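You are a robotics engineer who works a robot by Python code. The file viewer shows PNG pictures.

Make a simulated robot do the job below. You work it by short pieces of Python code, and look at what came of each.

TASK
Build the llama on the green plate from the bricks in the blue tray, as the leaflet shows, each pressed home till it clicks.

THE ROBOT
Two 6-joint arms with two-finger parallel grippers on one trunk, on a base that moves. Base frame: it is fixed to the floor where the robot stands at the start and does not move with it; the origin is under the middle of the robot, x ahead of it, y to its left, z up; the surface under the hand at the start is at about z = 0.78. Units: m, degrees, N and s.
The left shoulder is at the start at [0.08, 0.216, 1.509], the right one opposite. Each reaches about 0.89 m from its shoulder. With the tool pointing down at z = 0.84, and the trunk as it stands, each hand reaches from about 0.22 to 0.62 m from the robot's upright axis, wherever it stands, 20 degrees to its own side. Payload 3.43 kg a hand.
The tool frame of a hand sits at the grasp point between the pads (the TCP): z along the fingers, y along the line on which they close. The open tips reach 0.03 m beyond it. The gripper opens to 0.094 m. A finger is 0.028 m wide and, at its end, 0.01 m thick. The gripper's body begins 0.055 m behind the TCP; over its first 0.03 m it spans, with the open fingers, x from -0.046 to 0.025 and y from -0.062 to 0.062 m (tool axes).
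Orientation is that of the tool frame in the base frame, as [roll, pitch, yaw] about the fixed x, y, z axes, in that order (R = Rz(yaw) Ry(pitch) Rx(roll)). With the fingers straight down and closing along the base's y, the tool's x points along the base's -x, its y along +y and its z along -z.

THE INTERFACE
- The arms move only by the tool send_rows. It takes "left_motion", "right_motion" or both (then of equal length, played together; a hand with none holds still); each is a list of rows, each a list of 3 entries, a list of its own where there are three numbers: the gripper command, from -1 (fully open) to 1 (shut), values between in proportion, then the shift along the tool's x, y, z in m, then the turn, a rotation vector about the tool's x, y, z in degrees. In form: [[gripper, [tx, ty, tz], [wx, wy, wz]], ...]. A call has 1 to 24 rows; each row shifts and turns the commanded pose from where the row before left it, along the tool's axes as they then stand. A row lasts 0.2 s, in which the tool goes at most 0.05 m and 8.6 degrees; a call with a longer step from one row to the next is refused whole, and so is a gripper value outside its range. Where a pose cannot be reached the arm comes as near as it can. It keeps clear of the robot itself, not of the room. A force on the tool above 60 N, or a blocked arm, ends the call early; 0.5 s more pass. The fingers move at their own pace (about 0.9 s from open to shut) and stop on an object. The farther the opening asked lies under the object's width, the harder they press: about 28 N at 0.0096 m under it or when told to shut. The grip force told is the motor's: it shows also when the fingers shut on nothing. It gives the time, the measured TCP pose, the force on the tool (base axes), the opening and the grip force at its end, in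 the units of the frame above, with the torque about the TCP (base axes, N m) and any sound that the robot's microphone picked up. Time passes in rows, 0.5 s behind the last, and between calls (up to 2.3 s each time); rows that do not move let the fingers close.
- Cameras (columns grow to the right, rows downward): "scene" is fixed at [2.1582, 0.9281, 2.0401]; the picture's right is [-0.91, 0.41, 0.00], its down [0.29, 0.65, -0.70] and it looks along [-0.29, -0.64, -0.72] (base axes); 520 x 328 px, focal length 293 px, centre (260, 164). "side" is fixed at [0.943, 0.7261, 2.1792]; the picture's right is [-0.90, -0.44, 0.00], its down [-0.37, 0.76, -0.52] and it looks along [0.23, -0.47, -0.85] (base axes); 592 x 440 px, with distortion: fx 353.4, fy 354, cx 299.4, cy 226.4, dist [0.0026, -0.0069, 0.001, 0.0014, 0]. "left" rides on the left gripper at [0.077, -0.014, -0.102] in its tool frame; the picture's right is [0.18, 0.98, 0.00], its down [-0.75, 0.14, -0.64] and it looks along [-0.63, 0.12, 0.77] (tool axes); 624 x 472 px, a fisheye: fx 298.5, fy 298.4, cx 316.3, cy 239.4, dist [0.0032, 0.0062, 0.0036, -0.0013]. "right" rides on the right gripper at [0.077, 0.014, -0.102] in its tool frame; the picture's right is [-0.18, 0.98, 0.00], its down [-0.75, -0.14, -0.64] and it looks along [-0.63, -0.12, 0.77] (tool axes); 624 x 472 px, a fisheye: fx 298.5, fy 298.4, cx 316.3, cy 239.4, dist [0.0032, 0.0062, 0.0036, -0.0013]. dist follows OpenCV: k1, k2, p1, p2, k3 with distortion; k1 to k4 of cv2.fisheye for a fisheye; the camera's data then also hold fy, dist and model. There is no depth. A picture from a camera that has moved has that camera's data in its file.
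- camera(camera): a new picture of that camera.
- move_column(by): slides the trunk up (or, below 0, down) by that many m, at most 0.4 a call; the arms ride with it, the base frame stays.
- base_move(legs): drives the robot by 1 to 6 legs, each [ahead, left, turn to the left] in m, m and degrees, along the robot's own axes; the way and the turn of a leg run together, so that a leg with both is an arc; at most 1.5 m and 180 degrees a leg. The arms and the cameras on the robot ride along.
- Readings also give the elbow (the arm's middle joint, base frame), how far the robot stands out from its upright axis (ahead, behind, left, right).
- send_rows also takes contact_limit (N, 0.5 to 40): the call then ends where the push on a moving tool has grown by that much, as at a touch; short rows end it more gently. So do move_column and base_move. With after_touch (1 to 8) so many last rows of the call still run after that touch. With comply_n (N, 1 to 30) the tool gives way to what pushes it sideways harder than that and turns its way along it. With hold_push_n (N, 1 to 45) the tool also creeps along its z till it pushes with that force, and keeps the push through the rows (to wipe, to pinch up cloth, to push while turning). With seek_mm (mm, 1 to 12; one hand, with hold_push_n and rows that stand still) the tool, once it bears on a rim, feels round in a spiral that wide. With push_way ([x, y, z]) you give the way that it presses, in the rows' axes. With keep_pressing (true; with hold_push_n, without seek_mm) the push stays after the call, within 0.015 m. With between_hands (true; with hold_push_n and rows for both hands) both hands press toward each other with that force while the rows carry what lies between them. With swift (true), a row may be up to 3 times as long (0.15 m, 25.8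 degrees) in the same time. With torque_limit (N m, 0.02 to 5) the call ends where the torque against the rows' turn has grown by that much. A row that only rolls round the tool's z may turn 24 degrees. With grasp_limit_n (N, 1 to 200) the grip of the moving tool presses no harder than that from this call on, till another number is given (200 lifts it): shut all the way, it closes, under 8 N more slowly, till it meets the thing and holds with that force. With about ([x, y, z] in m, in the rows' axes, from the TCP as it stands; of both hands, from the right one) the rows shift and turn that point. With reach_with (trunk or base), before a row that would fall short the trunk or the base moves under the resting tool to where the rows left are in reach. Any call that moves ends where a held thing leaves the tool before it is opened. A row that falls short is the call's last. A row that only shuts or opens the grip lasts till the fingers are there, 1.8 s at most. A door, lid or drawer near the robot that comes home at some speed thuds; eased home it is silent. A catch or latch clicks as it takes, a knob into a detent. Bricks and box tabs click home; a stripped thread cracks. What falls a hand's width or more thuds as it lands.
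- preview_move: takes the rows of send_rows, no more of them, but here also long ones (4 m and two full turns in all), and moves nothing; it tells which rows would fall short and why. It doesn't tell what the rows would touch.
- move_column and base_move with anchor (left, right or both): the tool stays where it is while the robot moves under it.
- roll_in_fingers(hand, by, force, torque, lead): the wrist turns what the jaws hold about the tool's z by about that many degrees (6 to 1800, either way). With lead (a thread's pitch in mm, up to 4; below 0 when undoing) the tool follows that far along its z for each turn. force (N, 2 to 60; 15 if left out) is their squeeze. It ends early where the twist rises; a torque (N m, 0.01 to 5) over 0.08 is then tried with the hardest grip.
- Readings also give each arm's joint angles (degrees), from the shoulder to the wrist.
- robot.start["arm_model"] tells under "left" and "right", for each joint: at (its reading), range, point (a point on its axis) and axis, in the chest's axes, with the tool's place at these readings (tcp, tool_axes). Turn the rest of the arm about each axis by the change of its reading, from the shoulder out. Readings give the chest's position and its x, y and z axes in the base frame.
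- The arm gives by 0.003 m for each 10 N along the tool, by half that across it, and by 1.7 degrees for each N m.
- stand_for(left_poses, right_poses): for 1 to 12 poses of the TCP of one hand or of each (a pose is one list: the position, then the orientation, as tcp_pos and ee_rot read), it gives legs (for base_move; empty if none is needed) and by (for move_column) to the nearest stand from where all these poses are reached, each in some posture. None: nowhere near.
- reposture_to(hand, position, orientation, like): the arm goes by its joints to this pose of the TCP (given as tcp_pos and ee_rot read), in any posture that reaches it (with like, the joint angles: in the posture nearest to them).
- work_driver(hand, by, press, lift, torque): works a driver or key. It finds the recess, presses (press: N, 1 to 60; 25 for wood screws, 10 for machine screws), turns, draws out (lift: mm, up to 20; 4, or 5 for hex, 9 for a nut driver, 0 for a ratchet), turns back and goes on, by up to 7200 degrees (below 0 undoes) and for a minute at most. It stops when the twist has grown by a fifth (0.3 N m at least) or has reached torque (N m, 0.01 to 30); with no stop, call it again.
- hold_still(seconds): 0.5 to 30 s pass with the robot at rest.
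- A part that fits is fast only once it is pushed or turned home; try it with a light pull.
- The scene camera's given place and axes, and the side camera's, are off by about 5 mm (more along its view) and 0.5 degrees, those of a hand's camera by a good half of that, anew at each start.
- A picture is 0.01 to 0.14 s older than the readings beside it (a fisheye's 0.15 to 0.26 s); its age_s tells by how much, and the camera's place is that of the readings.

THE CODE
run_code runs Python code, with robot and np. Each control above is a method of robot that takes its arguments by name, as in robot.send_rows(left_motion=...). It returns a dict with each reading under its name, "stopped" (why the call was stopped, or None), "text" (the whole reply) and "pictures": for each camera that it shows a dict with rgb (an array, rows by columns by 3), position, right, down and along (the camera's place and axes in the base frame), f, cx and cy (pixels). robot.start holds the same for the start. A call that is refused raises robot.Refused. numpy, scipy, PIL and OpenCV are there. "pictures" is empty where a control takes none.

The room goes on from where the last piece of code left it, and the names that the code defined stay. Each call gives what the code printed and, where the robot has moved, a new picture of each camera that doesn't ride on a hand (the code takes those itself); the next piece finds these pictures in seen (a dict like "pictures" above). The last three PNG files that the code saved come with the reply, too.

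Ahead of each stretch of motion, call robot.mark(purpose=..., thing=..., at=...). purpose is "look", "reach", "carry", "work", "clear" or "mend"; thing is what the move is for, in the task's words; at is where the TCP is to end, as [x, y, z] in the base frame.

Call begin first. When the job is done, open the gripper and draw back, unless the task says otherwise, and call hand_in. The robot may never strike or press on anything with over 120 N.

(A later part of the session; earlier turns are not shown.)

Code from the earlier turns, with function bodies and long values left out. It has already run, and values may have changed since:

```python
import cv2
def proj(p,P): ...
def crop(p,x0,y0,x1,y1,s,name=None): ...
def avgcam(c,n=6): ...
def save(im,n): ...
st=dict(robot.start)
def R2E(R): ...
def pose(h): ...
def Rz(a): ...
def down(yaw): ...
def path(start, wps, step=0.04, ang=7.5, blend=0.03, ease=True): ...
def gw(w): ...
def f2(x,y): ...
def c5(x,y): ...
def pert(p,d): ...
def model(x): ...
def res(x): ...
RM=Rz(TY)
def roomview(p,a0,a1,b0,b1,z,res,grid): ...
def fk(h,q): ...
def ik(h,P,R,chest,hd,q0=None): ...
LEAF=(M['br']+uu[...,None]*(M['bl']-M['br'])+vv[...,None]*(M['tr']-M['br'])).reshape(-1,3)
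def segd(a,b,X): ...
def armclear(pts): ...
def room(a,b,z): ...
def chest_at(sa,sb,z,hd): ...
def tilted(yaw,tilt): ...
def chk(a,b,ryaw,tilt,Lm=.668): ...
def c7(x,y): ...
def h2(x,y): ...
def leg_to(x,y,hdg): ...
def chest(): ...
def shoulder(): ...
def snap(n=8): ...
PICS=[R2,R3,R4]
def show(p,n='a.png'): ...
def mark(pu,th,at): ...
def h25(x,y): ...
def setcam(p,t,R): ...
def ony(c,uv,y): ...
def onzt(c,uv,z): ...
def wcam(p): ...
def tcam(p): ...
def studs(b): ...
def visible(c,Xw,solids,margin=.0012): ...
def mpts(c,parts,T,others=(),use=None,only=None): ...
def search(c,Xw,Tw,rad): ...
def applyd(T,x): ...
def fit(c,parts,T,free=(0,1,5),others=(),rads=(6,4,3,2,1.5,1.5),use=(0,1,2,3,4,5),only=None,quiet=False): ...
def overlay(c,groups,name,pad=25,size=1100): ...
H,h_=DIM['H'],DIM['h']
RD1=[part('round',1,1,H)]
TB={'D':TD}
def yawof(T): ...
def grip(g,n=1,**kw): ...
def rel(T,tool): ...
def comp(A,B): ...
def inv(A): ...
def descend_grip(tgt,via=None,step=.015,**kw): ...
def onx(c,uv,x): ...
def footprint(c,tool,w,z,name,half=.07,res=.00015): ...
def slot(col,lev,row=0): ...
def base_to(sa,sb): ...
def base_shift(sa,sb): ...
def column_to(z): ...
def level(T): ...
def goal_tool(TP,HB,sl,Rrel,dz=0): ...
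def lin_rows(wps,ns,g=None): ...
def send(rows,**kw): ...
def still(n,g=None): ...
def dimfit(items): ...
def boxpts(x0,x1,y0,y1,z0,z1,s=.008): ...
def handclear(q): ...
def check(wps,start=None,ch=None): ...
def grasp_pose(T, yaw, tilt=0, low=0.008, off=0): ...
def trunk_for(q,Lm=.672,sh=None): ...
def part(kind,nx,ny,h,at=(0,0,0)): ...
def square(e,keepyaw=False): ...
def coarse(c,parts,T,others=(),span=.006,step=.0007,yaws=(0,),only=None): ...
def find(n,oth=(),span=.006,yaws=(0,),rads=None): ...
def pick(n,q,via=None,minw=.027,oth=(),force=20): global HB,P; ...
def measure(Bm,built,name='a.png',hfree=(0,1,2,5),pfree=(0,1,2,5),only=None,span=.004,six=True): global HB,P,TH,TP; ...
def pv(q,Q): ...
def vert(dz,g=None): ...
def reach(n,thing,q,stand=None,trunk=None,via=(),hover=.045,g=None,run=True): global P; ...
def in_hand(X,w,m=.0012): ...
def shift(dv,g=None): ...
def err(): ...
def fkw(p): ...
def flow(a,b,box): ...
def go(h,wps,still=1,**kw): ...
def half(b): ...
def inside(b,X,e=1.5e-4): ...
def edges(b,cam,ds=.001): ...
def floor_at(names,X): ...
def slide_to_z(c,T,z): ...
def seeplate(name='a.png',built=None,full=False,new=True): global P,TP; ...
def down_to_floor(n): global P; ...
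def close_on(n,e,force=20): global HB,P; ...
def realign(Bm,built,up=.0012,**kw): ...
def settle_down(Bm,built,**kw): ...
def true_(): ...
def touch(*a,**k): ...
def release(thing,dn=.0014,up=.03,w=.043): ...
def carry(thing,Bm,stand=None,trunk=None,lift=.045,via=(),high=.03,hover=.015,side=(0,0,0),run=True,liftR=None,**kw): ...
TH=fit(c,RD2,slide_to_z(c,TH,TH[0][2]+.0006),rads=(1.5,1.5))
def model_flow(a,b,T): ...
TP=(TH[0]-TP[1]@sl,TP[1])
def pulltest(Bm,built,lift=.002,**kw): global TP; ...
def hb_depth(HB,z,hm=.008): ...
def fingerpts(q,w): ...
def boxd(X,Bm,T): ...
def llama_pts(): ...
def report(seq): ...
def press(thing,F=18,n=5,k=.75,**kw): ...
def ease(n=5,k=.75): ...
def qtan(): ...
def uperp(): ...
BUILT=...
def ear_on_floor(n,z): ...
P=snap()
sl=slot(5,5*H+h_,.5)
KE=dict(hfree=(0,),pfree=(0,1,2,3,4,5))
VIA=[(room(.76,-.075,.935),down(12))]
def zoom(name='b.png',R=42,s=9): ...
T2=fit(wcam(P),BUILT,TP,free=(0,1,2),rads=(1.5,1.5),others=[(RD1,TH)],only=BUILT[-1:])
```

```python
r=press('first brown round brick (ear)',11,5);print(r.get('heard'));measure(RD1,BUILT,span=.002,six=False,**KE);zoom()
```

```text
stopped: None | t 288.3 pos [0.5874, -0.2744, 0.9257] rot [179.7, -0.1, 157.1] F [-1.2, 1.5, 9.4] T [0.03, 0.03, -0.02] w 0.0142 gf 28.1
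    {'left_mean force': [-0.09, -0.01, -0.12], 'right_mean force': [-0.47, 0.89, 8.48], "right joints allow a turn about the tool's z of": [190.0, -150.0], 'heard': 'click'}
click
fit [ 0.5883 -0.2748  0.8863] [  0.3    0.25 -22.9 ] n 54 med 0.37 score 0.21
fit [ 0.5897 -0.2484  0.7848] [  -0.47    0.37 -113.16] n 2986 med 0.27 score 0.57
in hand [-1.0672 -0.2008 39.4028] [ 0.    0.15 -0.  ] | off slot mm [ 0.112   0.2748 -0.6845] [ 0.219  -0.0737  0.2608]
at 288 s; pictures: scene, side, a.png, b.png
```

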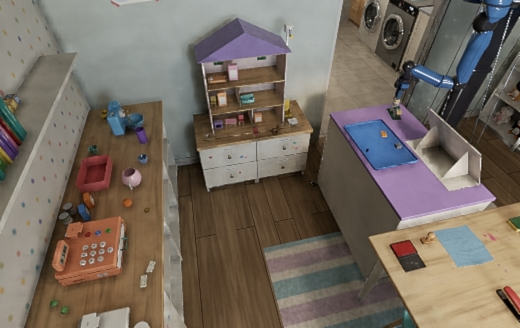

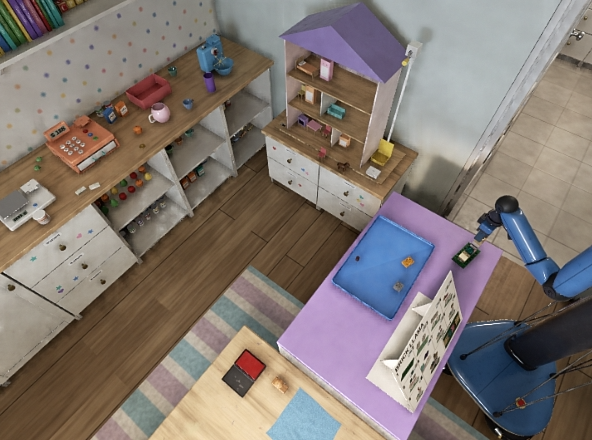

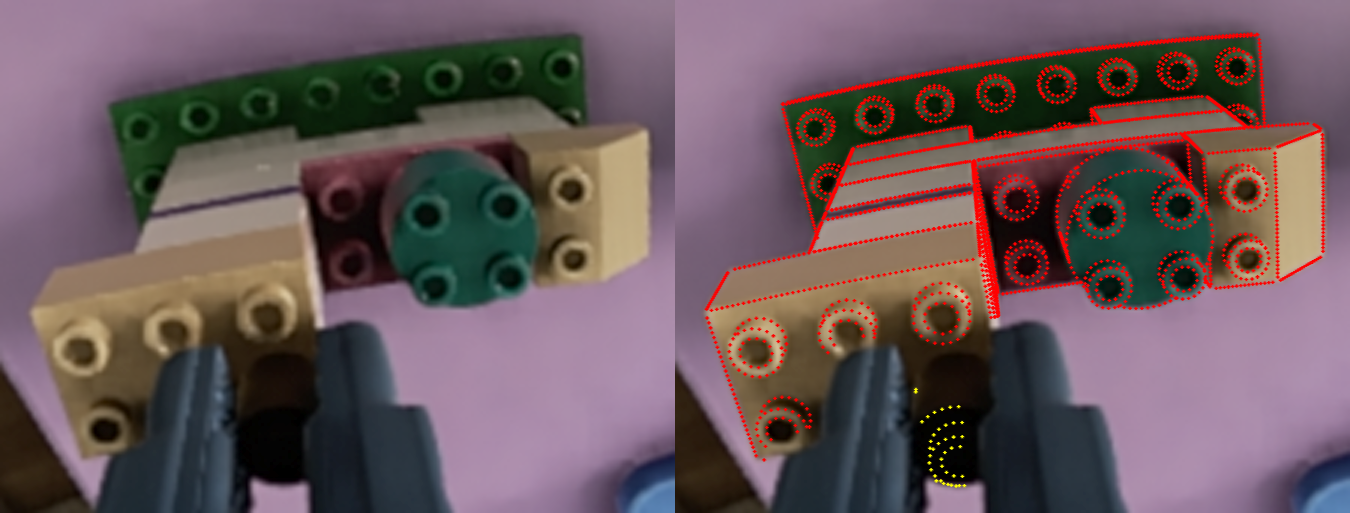

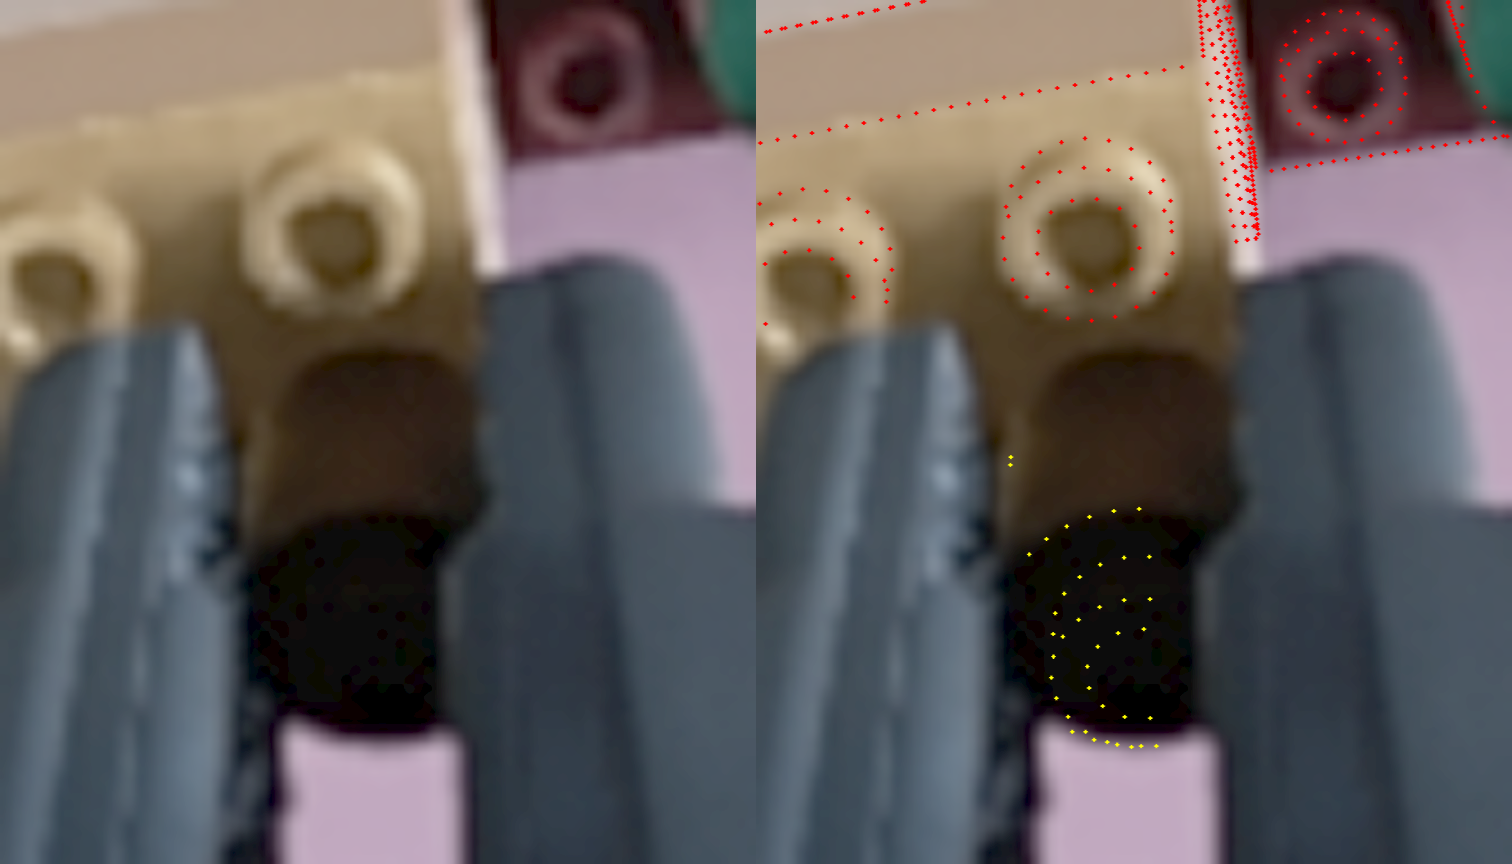

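```python
print(pulltest(RD1,BUILT,lift=.0022,**KE));zoom()
```

```text
stopped: None | t 289.2 pos [0.5869, -0.2741, 0.9258] rot [179.7, -0.3, 157.1] F [0.1, 0.3, 0.8] T [-0.04, -0.04, -0.02] w 0.0142 gf 28.4
    {'left_mean force': [0.06, 0.06, 0.04], 'right_mean force': [-0.39, 0.53, 3.38], "right joints allow a turn about the tool's z of": [190.0, -150.0]}
stopped: None | t 289.9 pos [0.5887, -0.2754, 0.9268] rot [179.8, -0.5, 157.1] F [-0.3, 0.3, -0.3] T [0.0, -0.04, -0.02] w 0.0142 gf 28.2
    {'left_mean force': [-0.01, 0.57, 0.32], 'right_mean force': [-0.08, 0.53, -0.38], "right joints allow a turn about the tool's z of": [190.0, -150.0]}
fit [ 0.5893 -0.2757  0.8874] [  0.2    0.65 -22.9 ] n 54 med 0.36 score 0.21
fit [ 0.5904 -0.2495  0.7858] [  -0.6     0.26 -113.16] n 2982 med 0.26 score 0.58
in hand [-1.0461 -0.2097 39.403 ] [ 0.    0.15 -0.  ] | off slot mm [ 0.0683  0.2388 -0.5986] [-0.0489 -0.0614  0.2595]
pull: brick moved 0.09 mm on the model, hand rose 1.6 mm, Fz -0.4 flow [0.0292 0.222 ]
True
at 290 s; pictures: scene, side, a.png, b.png
```

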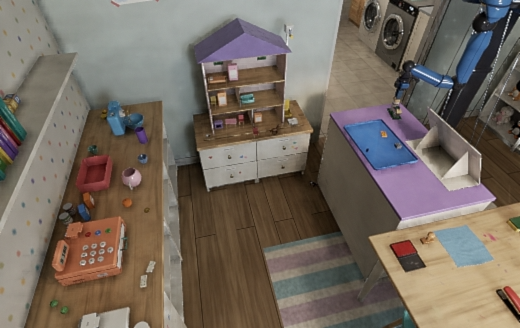

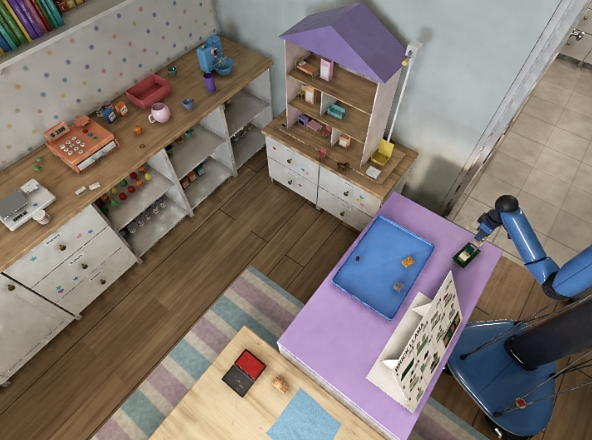

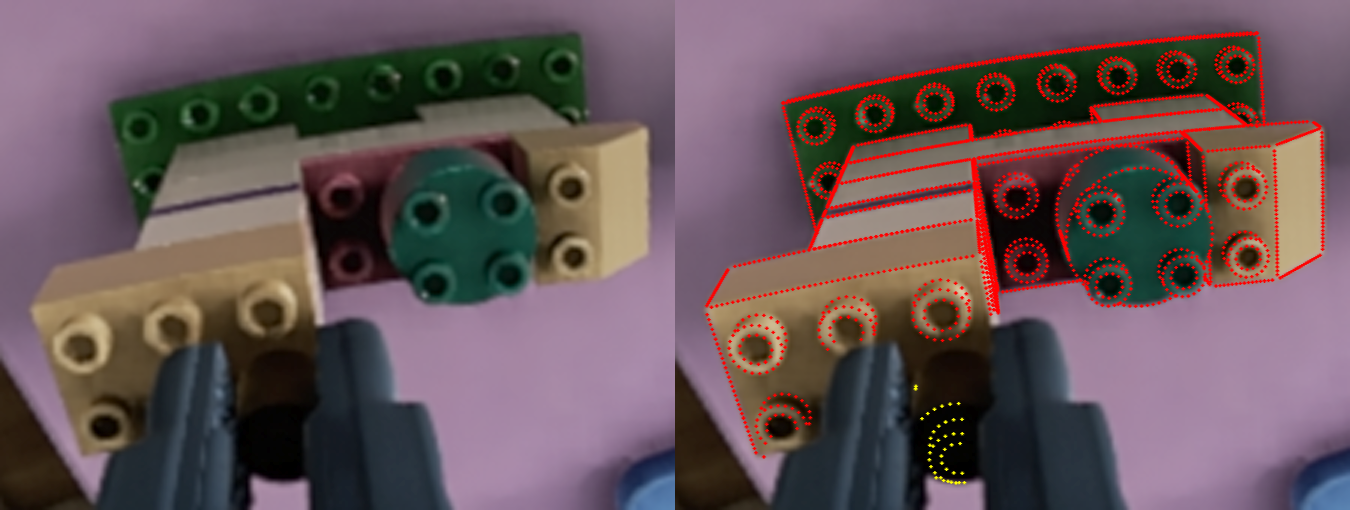

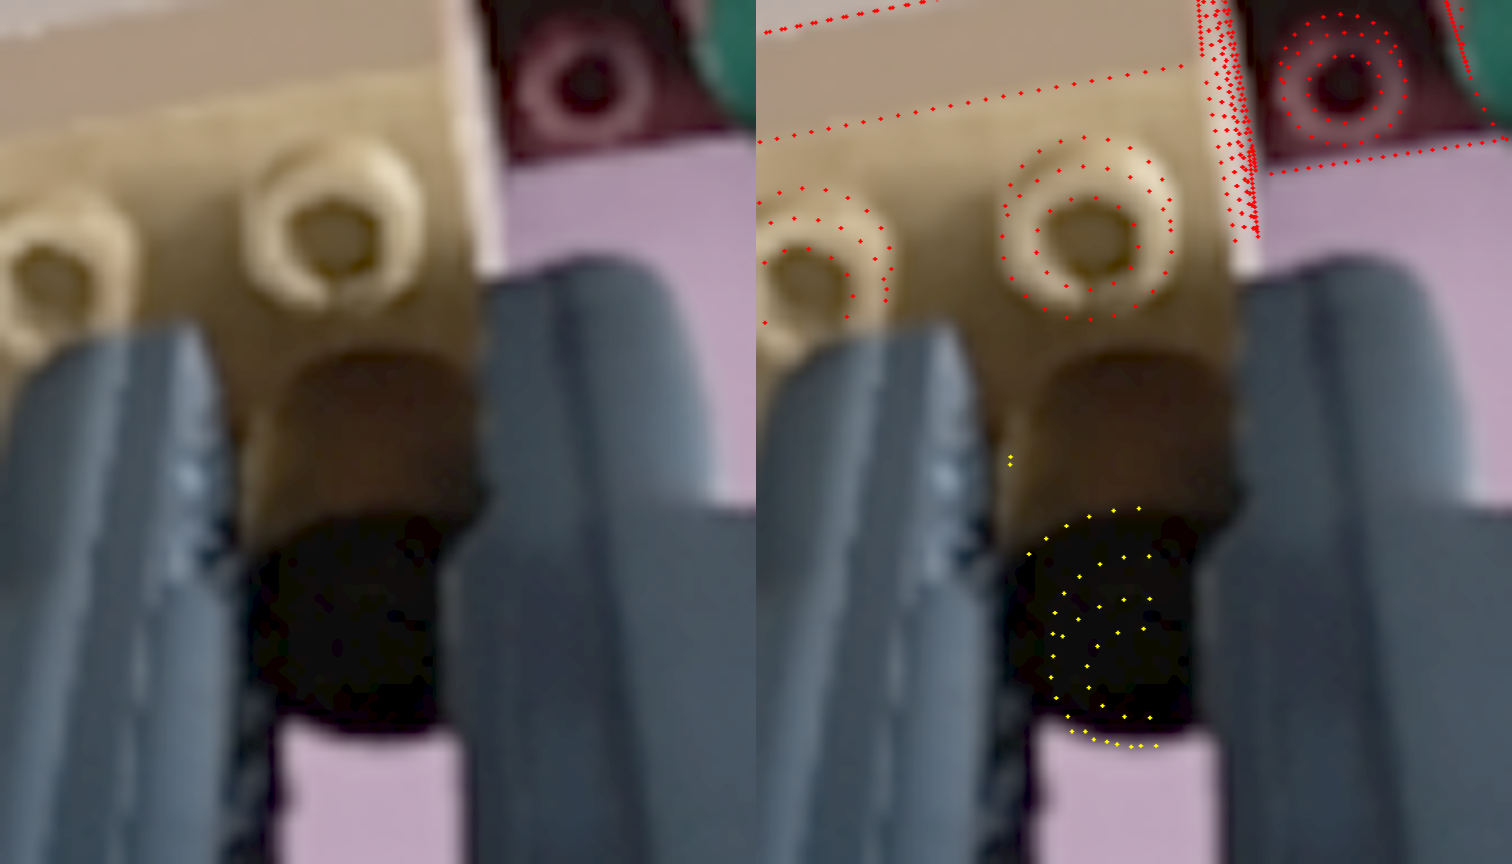

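```python
release('first brown round brick (ear)',dn=.0022,up=.027,w=.029);BUILT+=[part('round',1,1,H,sl)];TP=level(TP);seeplate('b.png')
cc,hh=chest();qE=grasp_pose((np.r_[TB['e1'][0][:2],.7826],TB['e1'][1]),20,0,.009,.005);dd,tz=trunk_for(qE);print(dd,tz);tz=round(tz-.012,3)
VIA=[(room(.76,-.09,.975),down(0)),(room(.90,.035,1.04),down(12))];hov=(qE[0]+[0,0,.033+cc[2]-tz],qE[1])
report([(q,cc) for q in path(pose('right'),VIA+[hov])])
report([((hov[0]-[0,0,d],hov[1]),cc-[0,0,d]) for d in np.linspace(0,cc[2]-tz,10)])
report([((qE[0]+[0,0,d],qE[1]),np.r_[cc[:2],tz]) for d in np.linspace(0,.033,5)])
s=ik('right',*qE,np.r_[cc[:2],tz],hh)[1];print([(RM.T@p).round(3) for p in s],[round(segd(s[k],s[k+1],LEAF),3) for k in(1,2,3,4)])
```

```text
stopped: None | t 291.7 pos [0.586, -0.2748, 0.9515] rot [179.8, -0.5, 157.1] F [-0.3, -0.6, -0.3] T [0.01, -0.02, 0.0] w 0.0294 gf 0.0
    {"right joints allow a turn about the tool's z of": [190.0, -150.0]}
fit [ 0.589  -0.2487  0.7898] [   0.      0.   -112.99] n 3259 med 0.38 score 0.48
0.6475978011274174 1.2060466159472893
hand 0.166 forearm-leaflet 0.148 arm-llama 0.203 elbow z 1.060 ikerr 15.0 [  55.   -6.    0.   42.   -0. -115.  -21.] [  98.   59.    0.  121.    0. -101.  -14.]
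hand 0.194 forearm-leaflet 0.071 arm-llama 0.247 elbow z 1.037 ikerr 0.0 [  55.   59.    0.   42.   -0. -101.  -14.] [  55.   59.    0.   42.   -0. -101.  -14.]
hand 0.194 forearm-leaflet 0.080 arm-llama 0.246 elbow z 1.035 ikerr 0.0 [  55.   58.    0.   37.   -0. -101.  -14.] [ 55.  59.   0.  42.  -0. -95. -14.]
[array([ 0.376, -0.016,  1.296]), array([ 0.376, -0.016,  1.194]), array([0.464, 0.011, 1.137]), array([0.689, 0.08 , 1.036]), array([0.789, 0.111, 1.008]), array([0.995, 0.175, 1.027]), array([0.995, 0.175, 0.957])] [np.float64(0.266), np.float64(0.073), np.float64(0.073), np.float64(0.127)]
at 292 s; pictures: scene, side, b.png
```

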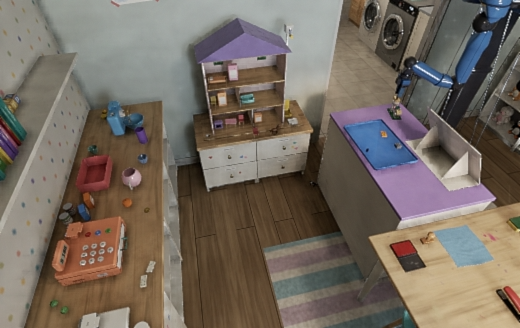

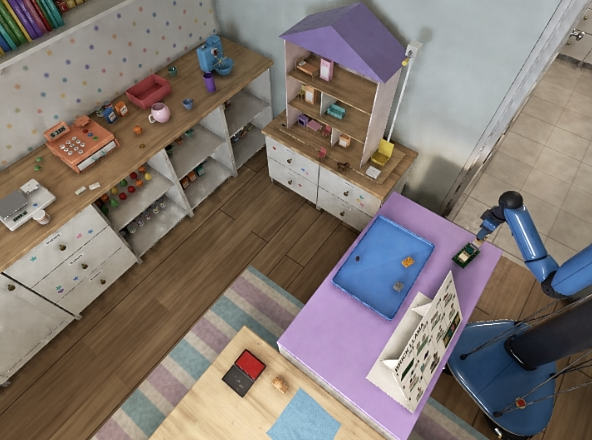

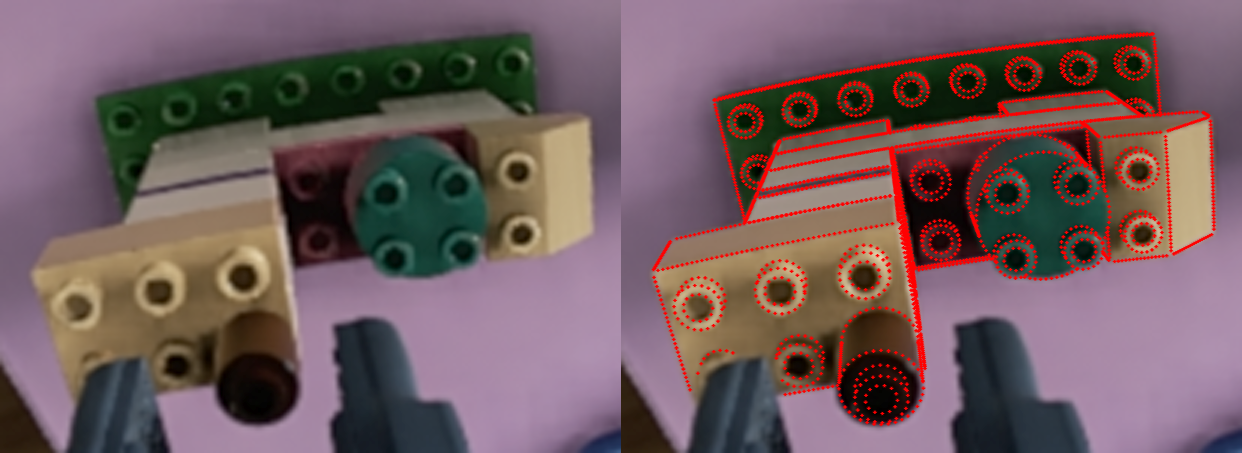

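```python
ims=[]
el=np.array(st['right_elbow']);s=ik('right',*pose('right'),*chest())[1];print(el,s[3]);u=s[5]-s[1];u[2]=0;u/=np.linalg.norm(u);nrm=np.cross([0,0,1],u)
for cam in('side','scene'):
    p=avgcam(cam,8);uv=proj(p,s[3][None])[0];x0,y0=int(max(0,min(uv[0]-35,p['rgb'].shape[1]-70))),int(max(0,uv[1]-35))
    im=crop(p,x0,y0,x0+70,y0+70,10);im=(255*(im/255.)**.6).astype(np.uint8)
    for k in np.arange(-7,8):
        a,b=proj(p,(s[3]+nrm*k*.01)[None])[0];cv2.circle(im,(int((a-x0+.5)*10),int((b-y0+.5)*10)),3,(255,0,0) if k%5 else (255,255,0),-1)
    ims.append(im)
save(np.hstack(ims),'a.png')
# closest passes of elbow and forearm so far
out=[]
for i,p in enumerate(PICS):
    q=p['q'];w=p['tool'][0];out.append((i,(RM.T@w).round(3),np.round(q)[[0,1,3]]))
print([o for o in out if o[1][0]>.85 and o[1][1]>.1 and o[1][2]<.83])
```

```text
[ 0.3573 -0.0747  1.0607] [ 0.3549 -0.0789  1.0601]
Traceback (most recent call last):
  File "code124", line 14, in <module>
    q=p['q'];w=p['tool'][0];out.append((i,(RM.T@w).round(3),np.round(q)[[0,1,3]]))
      ~^^^^^
KeyError: 'q'
at 292 s; pictures: a.png
```

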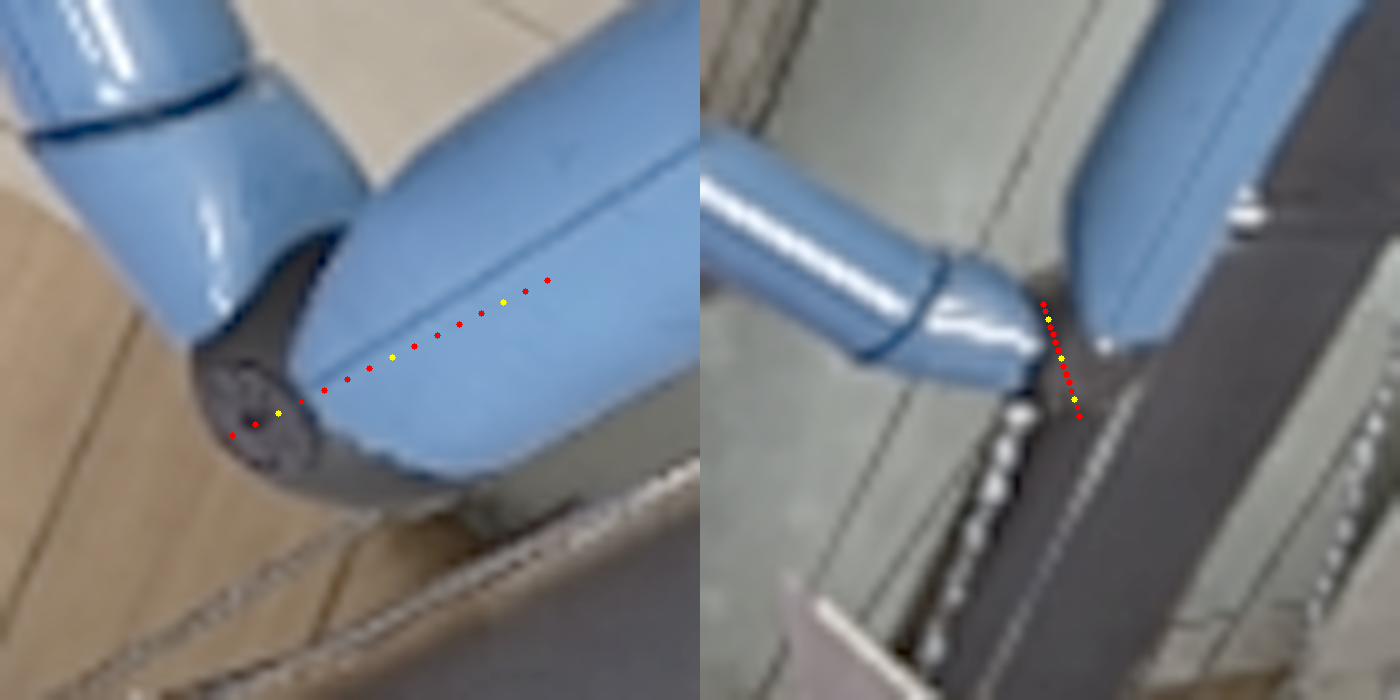

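```python
cc,hh=chest();YE,TE=-112,-14
def q_e1(): return grasp_pose(TB['e1'],YE,TE,.008,.0055)
TB['e1']=(np.r_[TB['e1'][0][:2],.7826],TB['e1'][1])
qE=q_e1();dd,tz=trunk_for(qE);print(dd,tz);tz=round(tz-.01,3)
VIA=[(room(.76,-.09,.953),tilted(-55,-4)),(room(.90,.045,.985),tilted(-90,-10))];hov=(qE[0]+[0,0,.033+cc[2]-tz],qE[1])
report([(q,cc) for q in path(pose('right'),VIA+[hov],blend=.06)])
report([((hov[0]-[0,0,d],hov[1]),cc-[0,0,d]) for d in np.linspace(0,cc[2]-tz,10)])
report([((qE[0]+[0,0,d],qE[1]),np.r_[cc[:2],tz]) for d in np.linspace(0,.033,5)])
s=ik('right',*qE,np.r_[cc[:2],tz],hh)[1];print([(RM.T@p).round(3) for p in s],[round(segd(s[k],s[k+1],LEAF),3) for k in(1,2,3,4)])
HBx=rel(TB['e1'],qE);slx=slot(5,5*H+h_,-.5);Rx_=Rz(90+yawof(TB['e1'])-YE)
g=goal_tool(TP,HBx,slx,Rx_);print(g[0],R2E(g[1]),boxd(fingerpts(g,.0142),BUILT[-1:],TP),boxd(fingerpts(g,.0142),BUILT[-2:-1],TP))
report([((g[0]+[0,0,d],g[1]),np.r_[cc[:2],1.5]) for d in(-.005,0,.02,.04)])
```

```text
0.6308124164466545 1.2535310655641503
hand 0.138 forearm-leaflet 0.153 arm-llama 0.196 elbow z 1.060 ikerr 5.3 [  59.   -6.    0.   44.    0. -115.  -11.] [ 99.  53.   0. 120.  13. -91. 115.]
hand 0.232 forearm-leaflet 0.093 arm-llama 0.246 elbow z 1.054 ikerr 0.0 [ 59.  53.   0.  44.  13. -91. 115.] [ 59.  53.   0.  44.  13. -91. 115.]
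hand 0.232 forearm-leaflet 0.096 arm-llama 0.246 elbow z 1.054 ikerr 0.0 [ 59.  53.   0.  37.  13. -91. 114.] [ 59.  53.   0.  44.  13. -84. 115.]
[array([ 0.376, -0.016,  1.346]), array([ 0.376, -0.016,  1.244]), array([0.461, 0.004, 1.179]), array([0.681, 0.056, 1.058]), array([0.78 , 0.079, 1.021]), array([0.99 , 0.129, 1.022]), array([0.993, 0.146, 0.954])] [np.float64(0.291), np.float64(0.095), np.float64(0.093), np.float64(0.129)]
[ 0.5716 -0.2674  0.9268] [180.     -14.     157.0117] 0.002506971083060104 0.0024752384074367894
hand 0.239 forearm-leaflet 0.292 arm-llama 0.208 elbow z 1.136 ikerr 2.1 [  99.   -6.    0.  100.   -4. -115.  -17.] [ 100.   -6.    0.  107.   -4. -107.  -16.]
at 292 s; pictures: none, as the robot has not moved
```

```python
TE=-12.5;qE=q_e1();dd,tz=trunk_for(qE);tz=round(tz-.01,3)
VIA=[(room(.76,-.10,.945),tilted(-55,-1)),(room(.90,.045,.98),tilted(-90,-9))];hov=(qE[0]+[0,0,.033+cc[2]-tz],qE[1])
report([((hov[0]-[0,0,d],hov[1]),cc-[0,0,d]) for d in np.linspace(0,cc[2]-tz,10)])
print(min(boxd(fingerpts(q,.029),BUILT,TP) for q in path(pose('right'),VIA,step=.005,ang=1)))
if reach('e1','second brown round brick (ear)',qE,None,tz,via=VIA,hover=.033):
    T=ear_on_floor('e1',.7826);overlay(wcam(P),[(RD1,T)],'a.png',25);print(st['right_elbow'],np.linalg.norm(LEAF-st['right_elbow'],axis=1).min())
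```

```text
hand 0.232 forearm-leaflet 0.091 arm-llama 0.246 elbow z 1.052 ikerr 0.0 [ 58.  54.   0.  44.  11. -92. 116.] [ 58.  54.   0.  44.  11. -92. 116.]
0.009392796094380792
hand clear 0.140 forearm axis 0.152 ikerr 0.0 min pitch -6.5 min elbow 44 end q [ 58.  54.   0.  44.  11. -92. 116.]
hand clear 0.232 forearm axis 0.094 ikerr 0.0 min pitch 53.6 min elbow 37 end q [ 58.  54.   0.  37.  11. -86. 114.]
16 every row is in reach | forearm axis to leaflet 0.152
stopped: None | t 295.0 pos [1.018, -0.0163, 1.0421] rot [179.9, -12.7, 67.7] F [0.0, -0.3, -0.2] T [0.02, 0.02, -0.03] w 0.0294 gf 0.0
    {"right joints allow a turn about the tool's z of": [50.0, -280.0]}
stopped: None | t 297.8 pos [1.0197, -0.0181, 0.8568] rot [179.8, -12.7, 67.8] F [-0.4, 0.5, -0.5] T [0.01, 0.0, 0.01] w 0.0294 gf 0.1
chest [0.1383, -0.0532, 1.2396]
e1 fit [ 1.0161 -0.0158  0.7804] [  0.     0.   -11.06] n 140 med 0.40 score 0.45
fit [ 1.0166 -0.0153  0.7826] [  0.     0.   -11.06] n 140 med 0.35 score 0.45
[0.6824, -0.0756, 1.0548] 0.09402942567879574
at 298 s; pictures: scene, side, b.png, a.png
```

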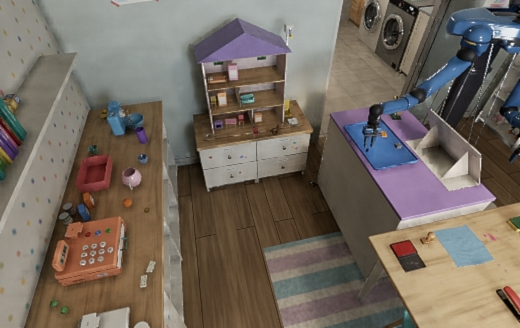

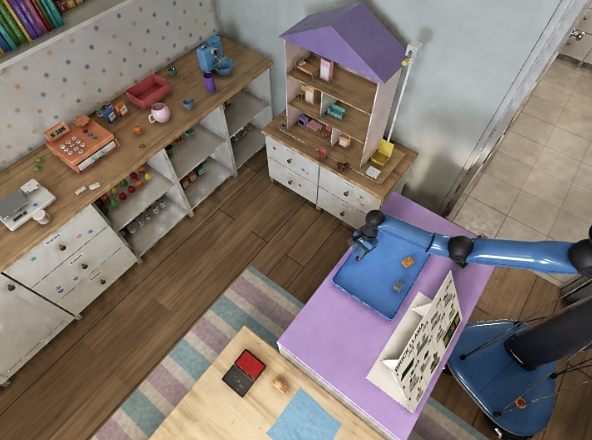

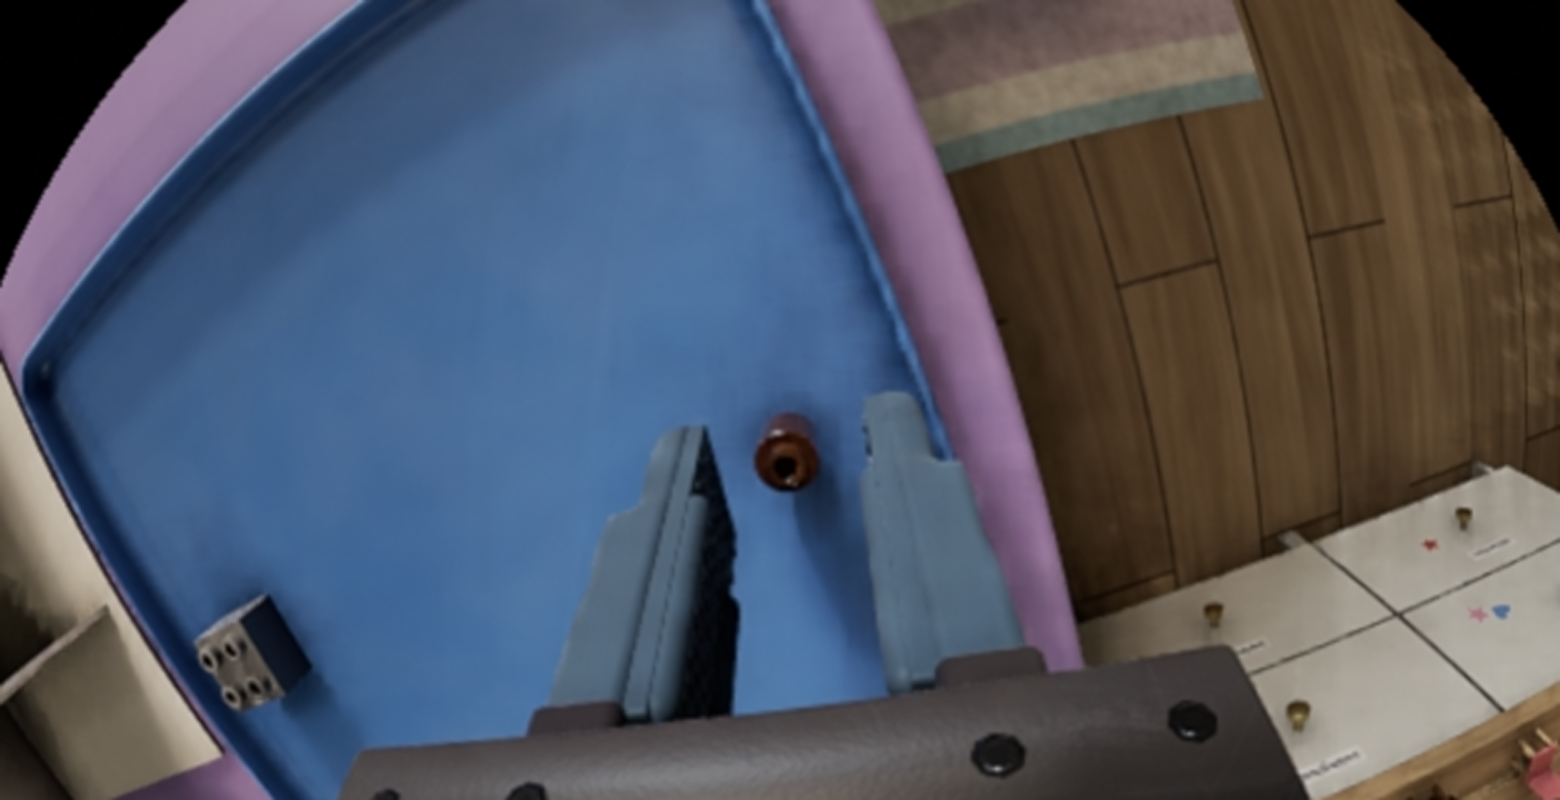

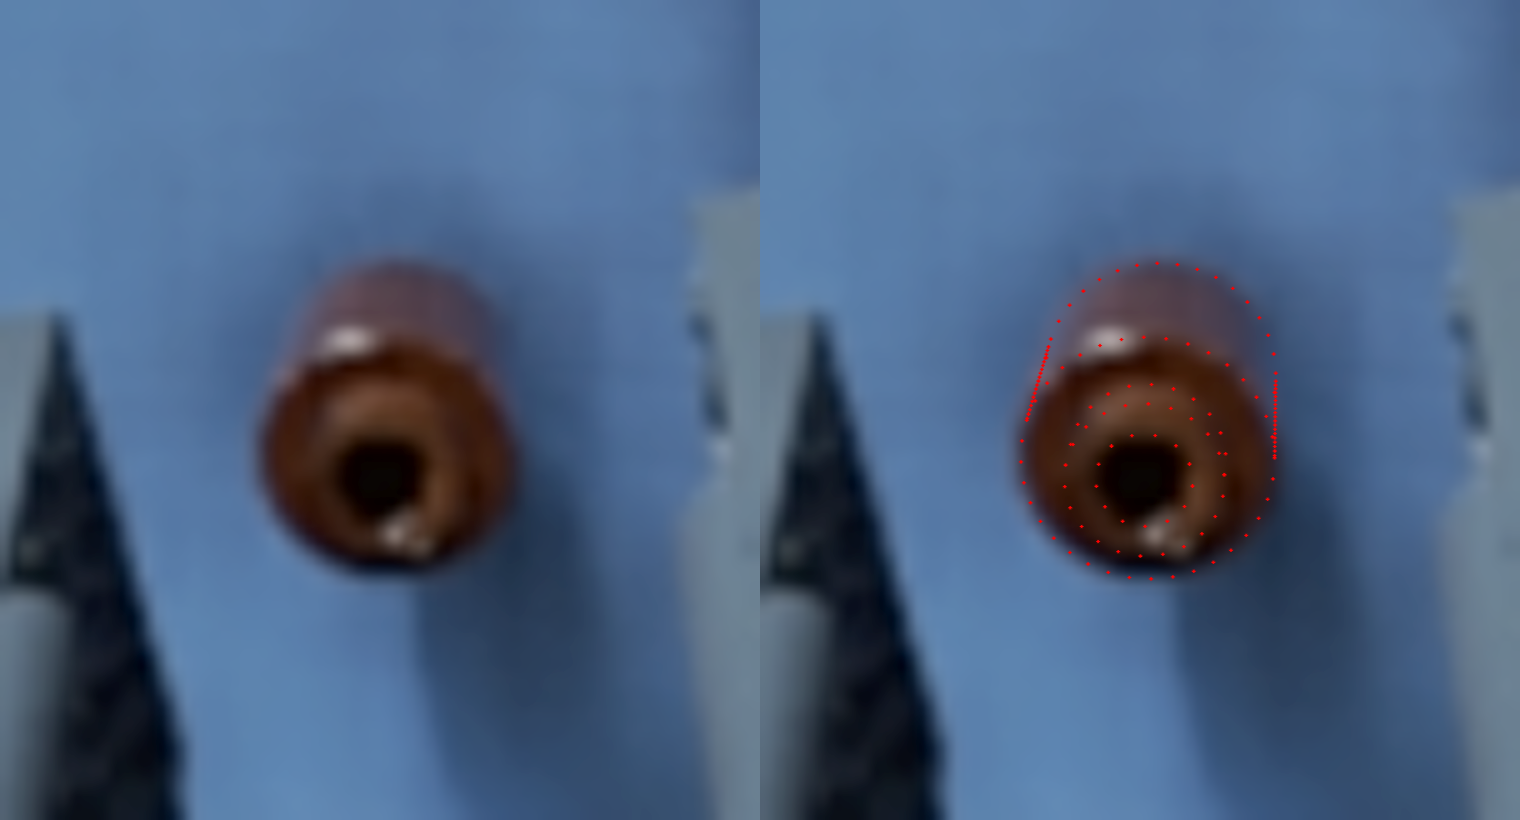

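```python
qE=q_e1();print((fingerpts(qE,.0294)@RM)[:,0].max())
r=go('right',[(qE[0]+[0,0,.02],qE[1]),qE],step=.014,blend=.008,contact_limit=4)
P=snap();Pe=P;g0=TB['grey'];find('grey');TB['grey']=g0;T=ear_on_floor('e1',.7826);e=rel(T,P['tool']);print('between fingers',e[0]*1000,'planned',rel(T,q_e1())[0]*1000)
if not r['stopped'] and abs(e[0][1])<.0018:
    grip(1,1,grasp_limit_n=20);P=snap();e2_=square(e);e2_=(e2_[0]*[1,0,1]+[0,-.00022,0],e2_[1])
    T=fit(wcam(P),RD1,comp(P['tool'],e2_),free=(0,1),rads=(2,1.5,1.5));print(rel(T,P['tool'])[0]*1000);HB=e2_
overlay(wcam(P),[(RD1,T)],'a.png',25)
```

```text
1.029959776220759
stopped: None | t 299.9 pos [1.015, -0.013, 0.8213] rot [179.9, -12.2, 67.8] F [-0.4, -0.2, 0.0] T [-0.01, 0.0, -0.02] w 0.0294 gf 0.1
    {'left_mean force': [-0.08, 0.14, -0.19], 'right_mean force': [0.06, -0.16, -0.21], "right joints allow a turn about the tool's z of": [50.0, -280.0]}
grey fit [0.8128 0.0335 0.7797] [ 0.    0.   76.19] n 299 med 0.22 score 0.72
fit [ 1.0156 -0.0136  0.7826] [  0.     0.   -11.06] n 140 med 0.33 score 0.44
between fingers [-8.5231  0.7266 37.7528] planned [-9.8467  0.     39.0042]
stopped: None | t 301.5 pos [1.0155, -0.0128, 0.8215] rot [179.9, -12.2, 67.8] F [0.3, -0.3, 0.7] T [-0.03, -0.04, 0.01] w 0.0145 gf 15.6
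    {'left_mean force': [0.19, 0.04, 0.09], 'right_mean force': [-0.04, -0.08, 0.47], "right joints allow a turn about the tool's z of": [50.0, -280.0]}
fit [ 1.0152 -0.013   0.7828] [ -0.    -0.1  -22.22] n 52 med 0.23 score 0.39
[-8.5104 -0.3053 37.7554]
at 302 s; pictures: scene, side, a.png
```

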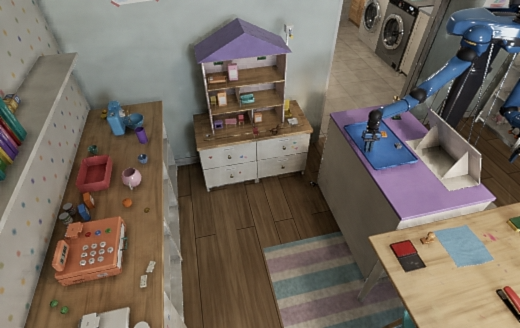

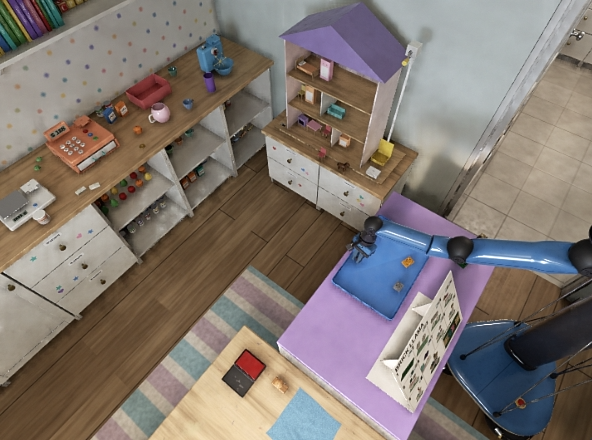

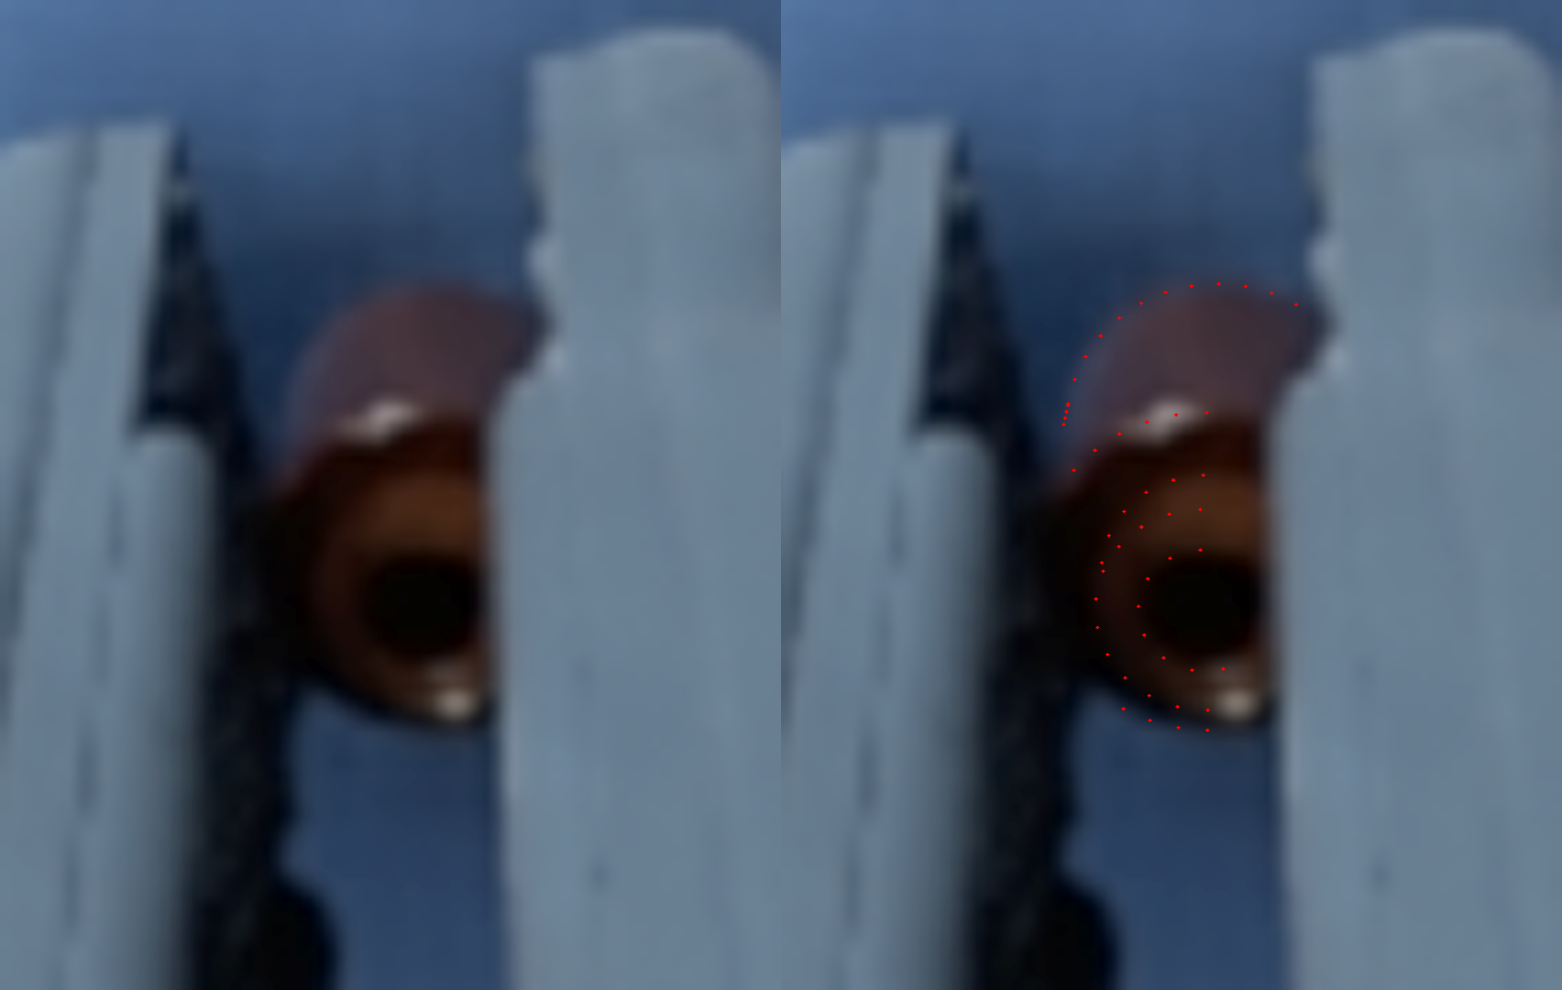

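```python
HB=hb_depth(HB,.0382,.012)
sl=slot(5,5*H+h_,-.5);Rrel=Rz(90+round((yawof(comp(pose('right'),HB))-YE)/90)*90)
g=goal_tool(TP,HB,sl,Rrel);print(HB[0],g[0],R2E(g[1]),boxd(fingerpts(g,.0142),BUILT[-1:],TP),boxd(fingerpts(g,.0142),BUILT[-2:-1],TP))
SIDE=np.array([0,-.0045,0]);cc,hh=chest()
VIA=[(room(.87,0.02,1.02),tilted(-78,-12)),(room(.72,-.125,.962),tilted(-36,-10))]
carry('second brown round brick (ear)',RD1,None,1.505,via=VIA,high=.036,hover=.016,side=SIDE,run=False)
p0,Rn=pose('right');EP=np.array([[.0075*np.cos(t),.0075*np.sin(t),z] for t in np.linspace(0,6.28,24) for z in(0,.005,.01)])
for q in path((p0+[0,0,1.505-cc[2]],Rn),VIA+[goal_tool(TP,HB,sl+SIDE,Rrel,.036),goal_tool(TP,HB,sl+SIDE,Rrel,.016)],.04,8.3,.025)[-7:]:
    T=comp(q,HB);print(((rel(T,TP)[0]-sl)*1000).round(1),round(1000*boxd(EP@T[1].T+T[0],BUILT,TP),1),round(1000*boxd(fingerpts(q,.0145),BUILT,TP),1))
```

```text
[-0.0088 -0.0003  0.0382] [ 0.5718 -0.2672  0.9256] [180.     -12.2    157.0117] 0.0014842933650953442 0.0018740494426465765
hand clear 0.151 forearm axis 0.202 ikerr 0.0 min pitch -7.2 min elbow 43 end q [ 100.   -7.    0.  104.   -4. -109.  -17.]
hand clear 0.238 forearm axis 0.292 ikerr 0.0 min pitch -7.0 min elbow 99 end q [ 100.   -6.    0.   99.   -3. -104.  -16.]
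[-102.2  136.6   54.4] 145.0 133.7
[-71.4 116.   44.1] 110.2 95.0
[-44.6  89.7  36.9] 72.9 57.9
[-27.4  54.8  36.2] 36.3 28.3
[-11.1  19.4  36.1] 12.9 19.0
[-0.5 -3.3 28.8] 9.0 14.6
[ 0.  -4.5 16. ] 5.0 8.0
at 302 s; pictures: none, as the robot has not moved
```

```python
print(carry('second brown round brick (ear)',RD1,None,1.505,via=VIA,high=.037,hover=.016,side=SIDE,**KE));zoom()
```

```text
hand clear 0.151 forearm axis 0.202 ikerr 0.0 min pitch -7.2 min elbow 43 end q [ 100.   -7.    0.  104.   -4. -109.  -17.]
hand clear 0.238 forearm axis 0.292 ikerr 0.0 min pitch -7.0 min elbow 99 end q [ 100.   -6.    0.   99.   -3. -104.  -16.]
stopped: None | t 305.2 pos [1.0165, -0.0143, 1.0858] rot [-180.0, -12.2, 67.8] F [0.8, 0.2, 0.1] T [0.02, 0.01, 0.02] w 0.0145 gf 16.1
chest [0.1396, -0.0534, 1.504]
16 every row is in reach | forearm axis to leaflet 0.201
stopped: None | t 309.1 pos [0.5674, -0.2688, 0.9424] rot [179.7, -12.3, 157.0] F [-0.7, -0.2, 0.1] T [-0.01, -0.04, -0.03] w 0.0145 gf 16.3
    {'left_mean force': [-0.14, -0.31, -0.06], 'right_mean force': [0.15, -0.36, -0.3], "right joints allow a turn about the tool's z of": [190.0, -150.0]}
fit [ 0.5679 -0.269   0.9032] [ 0.1  -0.29 66.94] n 53 med 0.37 score 0.34
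fit [ 0.5678 -0.2688  0.9044] [-1.   -0.94 66.94] n 59 med 0.19 score 0.39
fit [ 0.5897 -0.2491  0.7843] [  -0.48    0.41 -113.26] n 2105 med 0.28 score 0.56
fit [ 0.5897 -0.2491  0.7843] [  -0.48    0.41 -113.26] n 2105 med 0.28 score 0.56
in hand [-8.9286 -0.2144 38.1739] [-12.2   0.   90. ] | off slot mm [ 2.0857 -5.1397 16.6237] [ 0.382  -0.1148  0.1977]
True
at 309 s; pictures: scene, side, a.png, b.png
```

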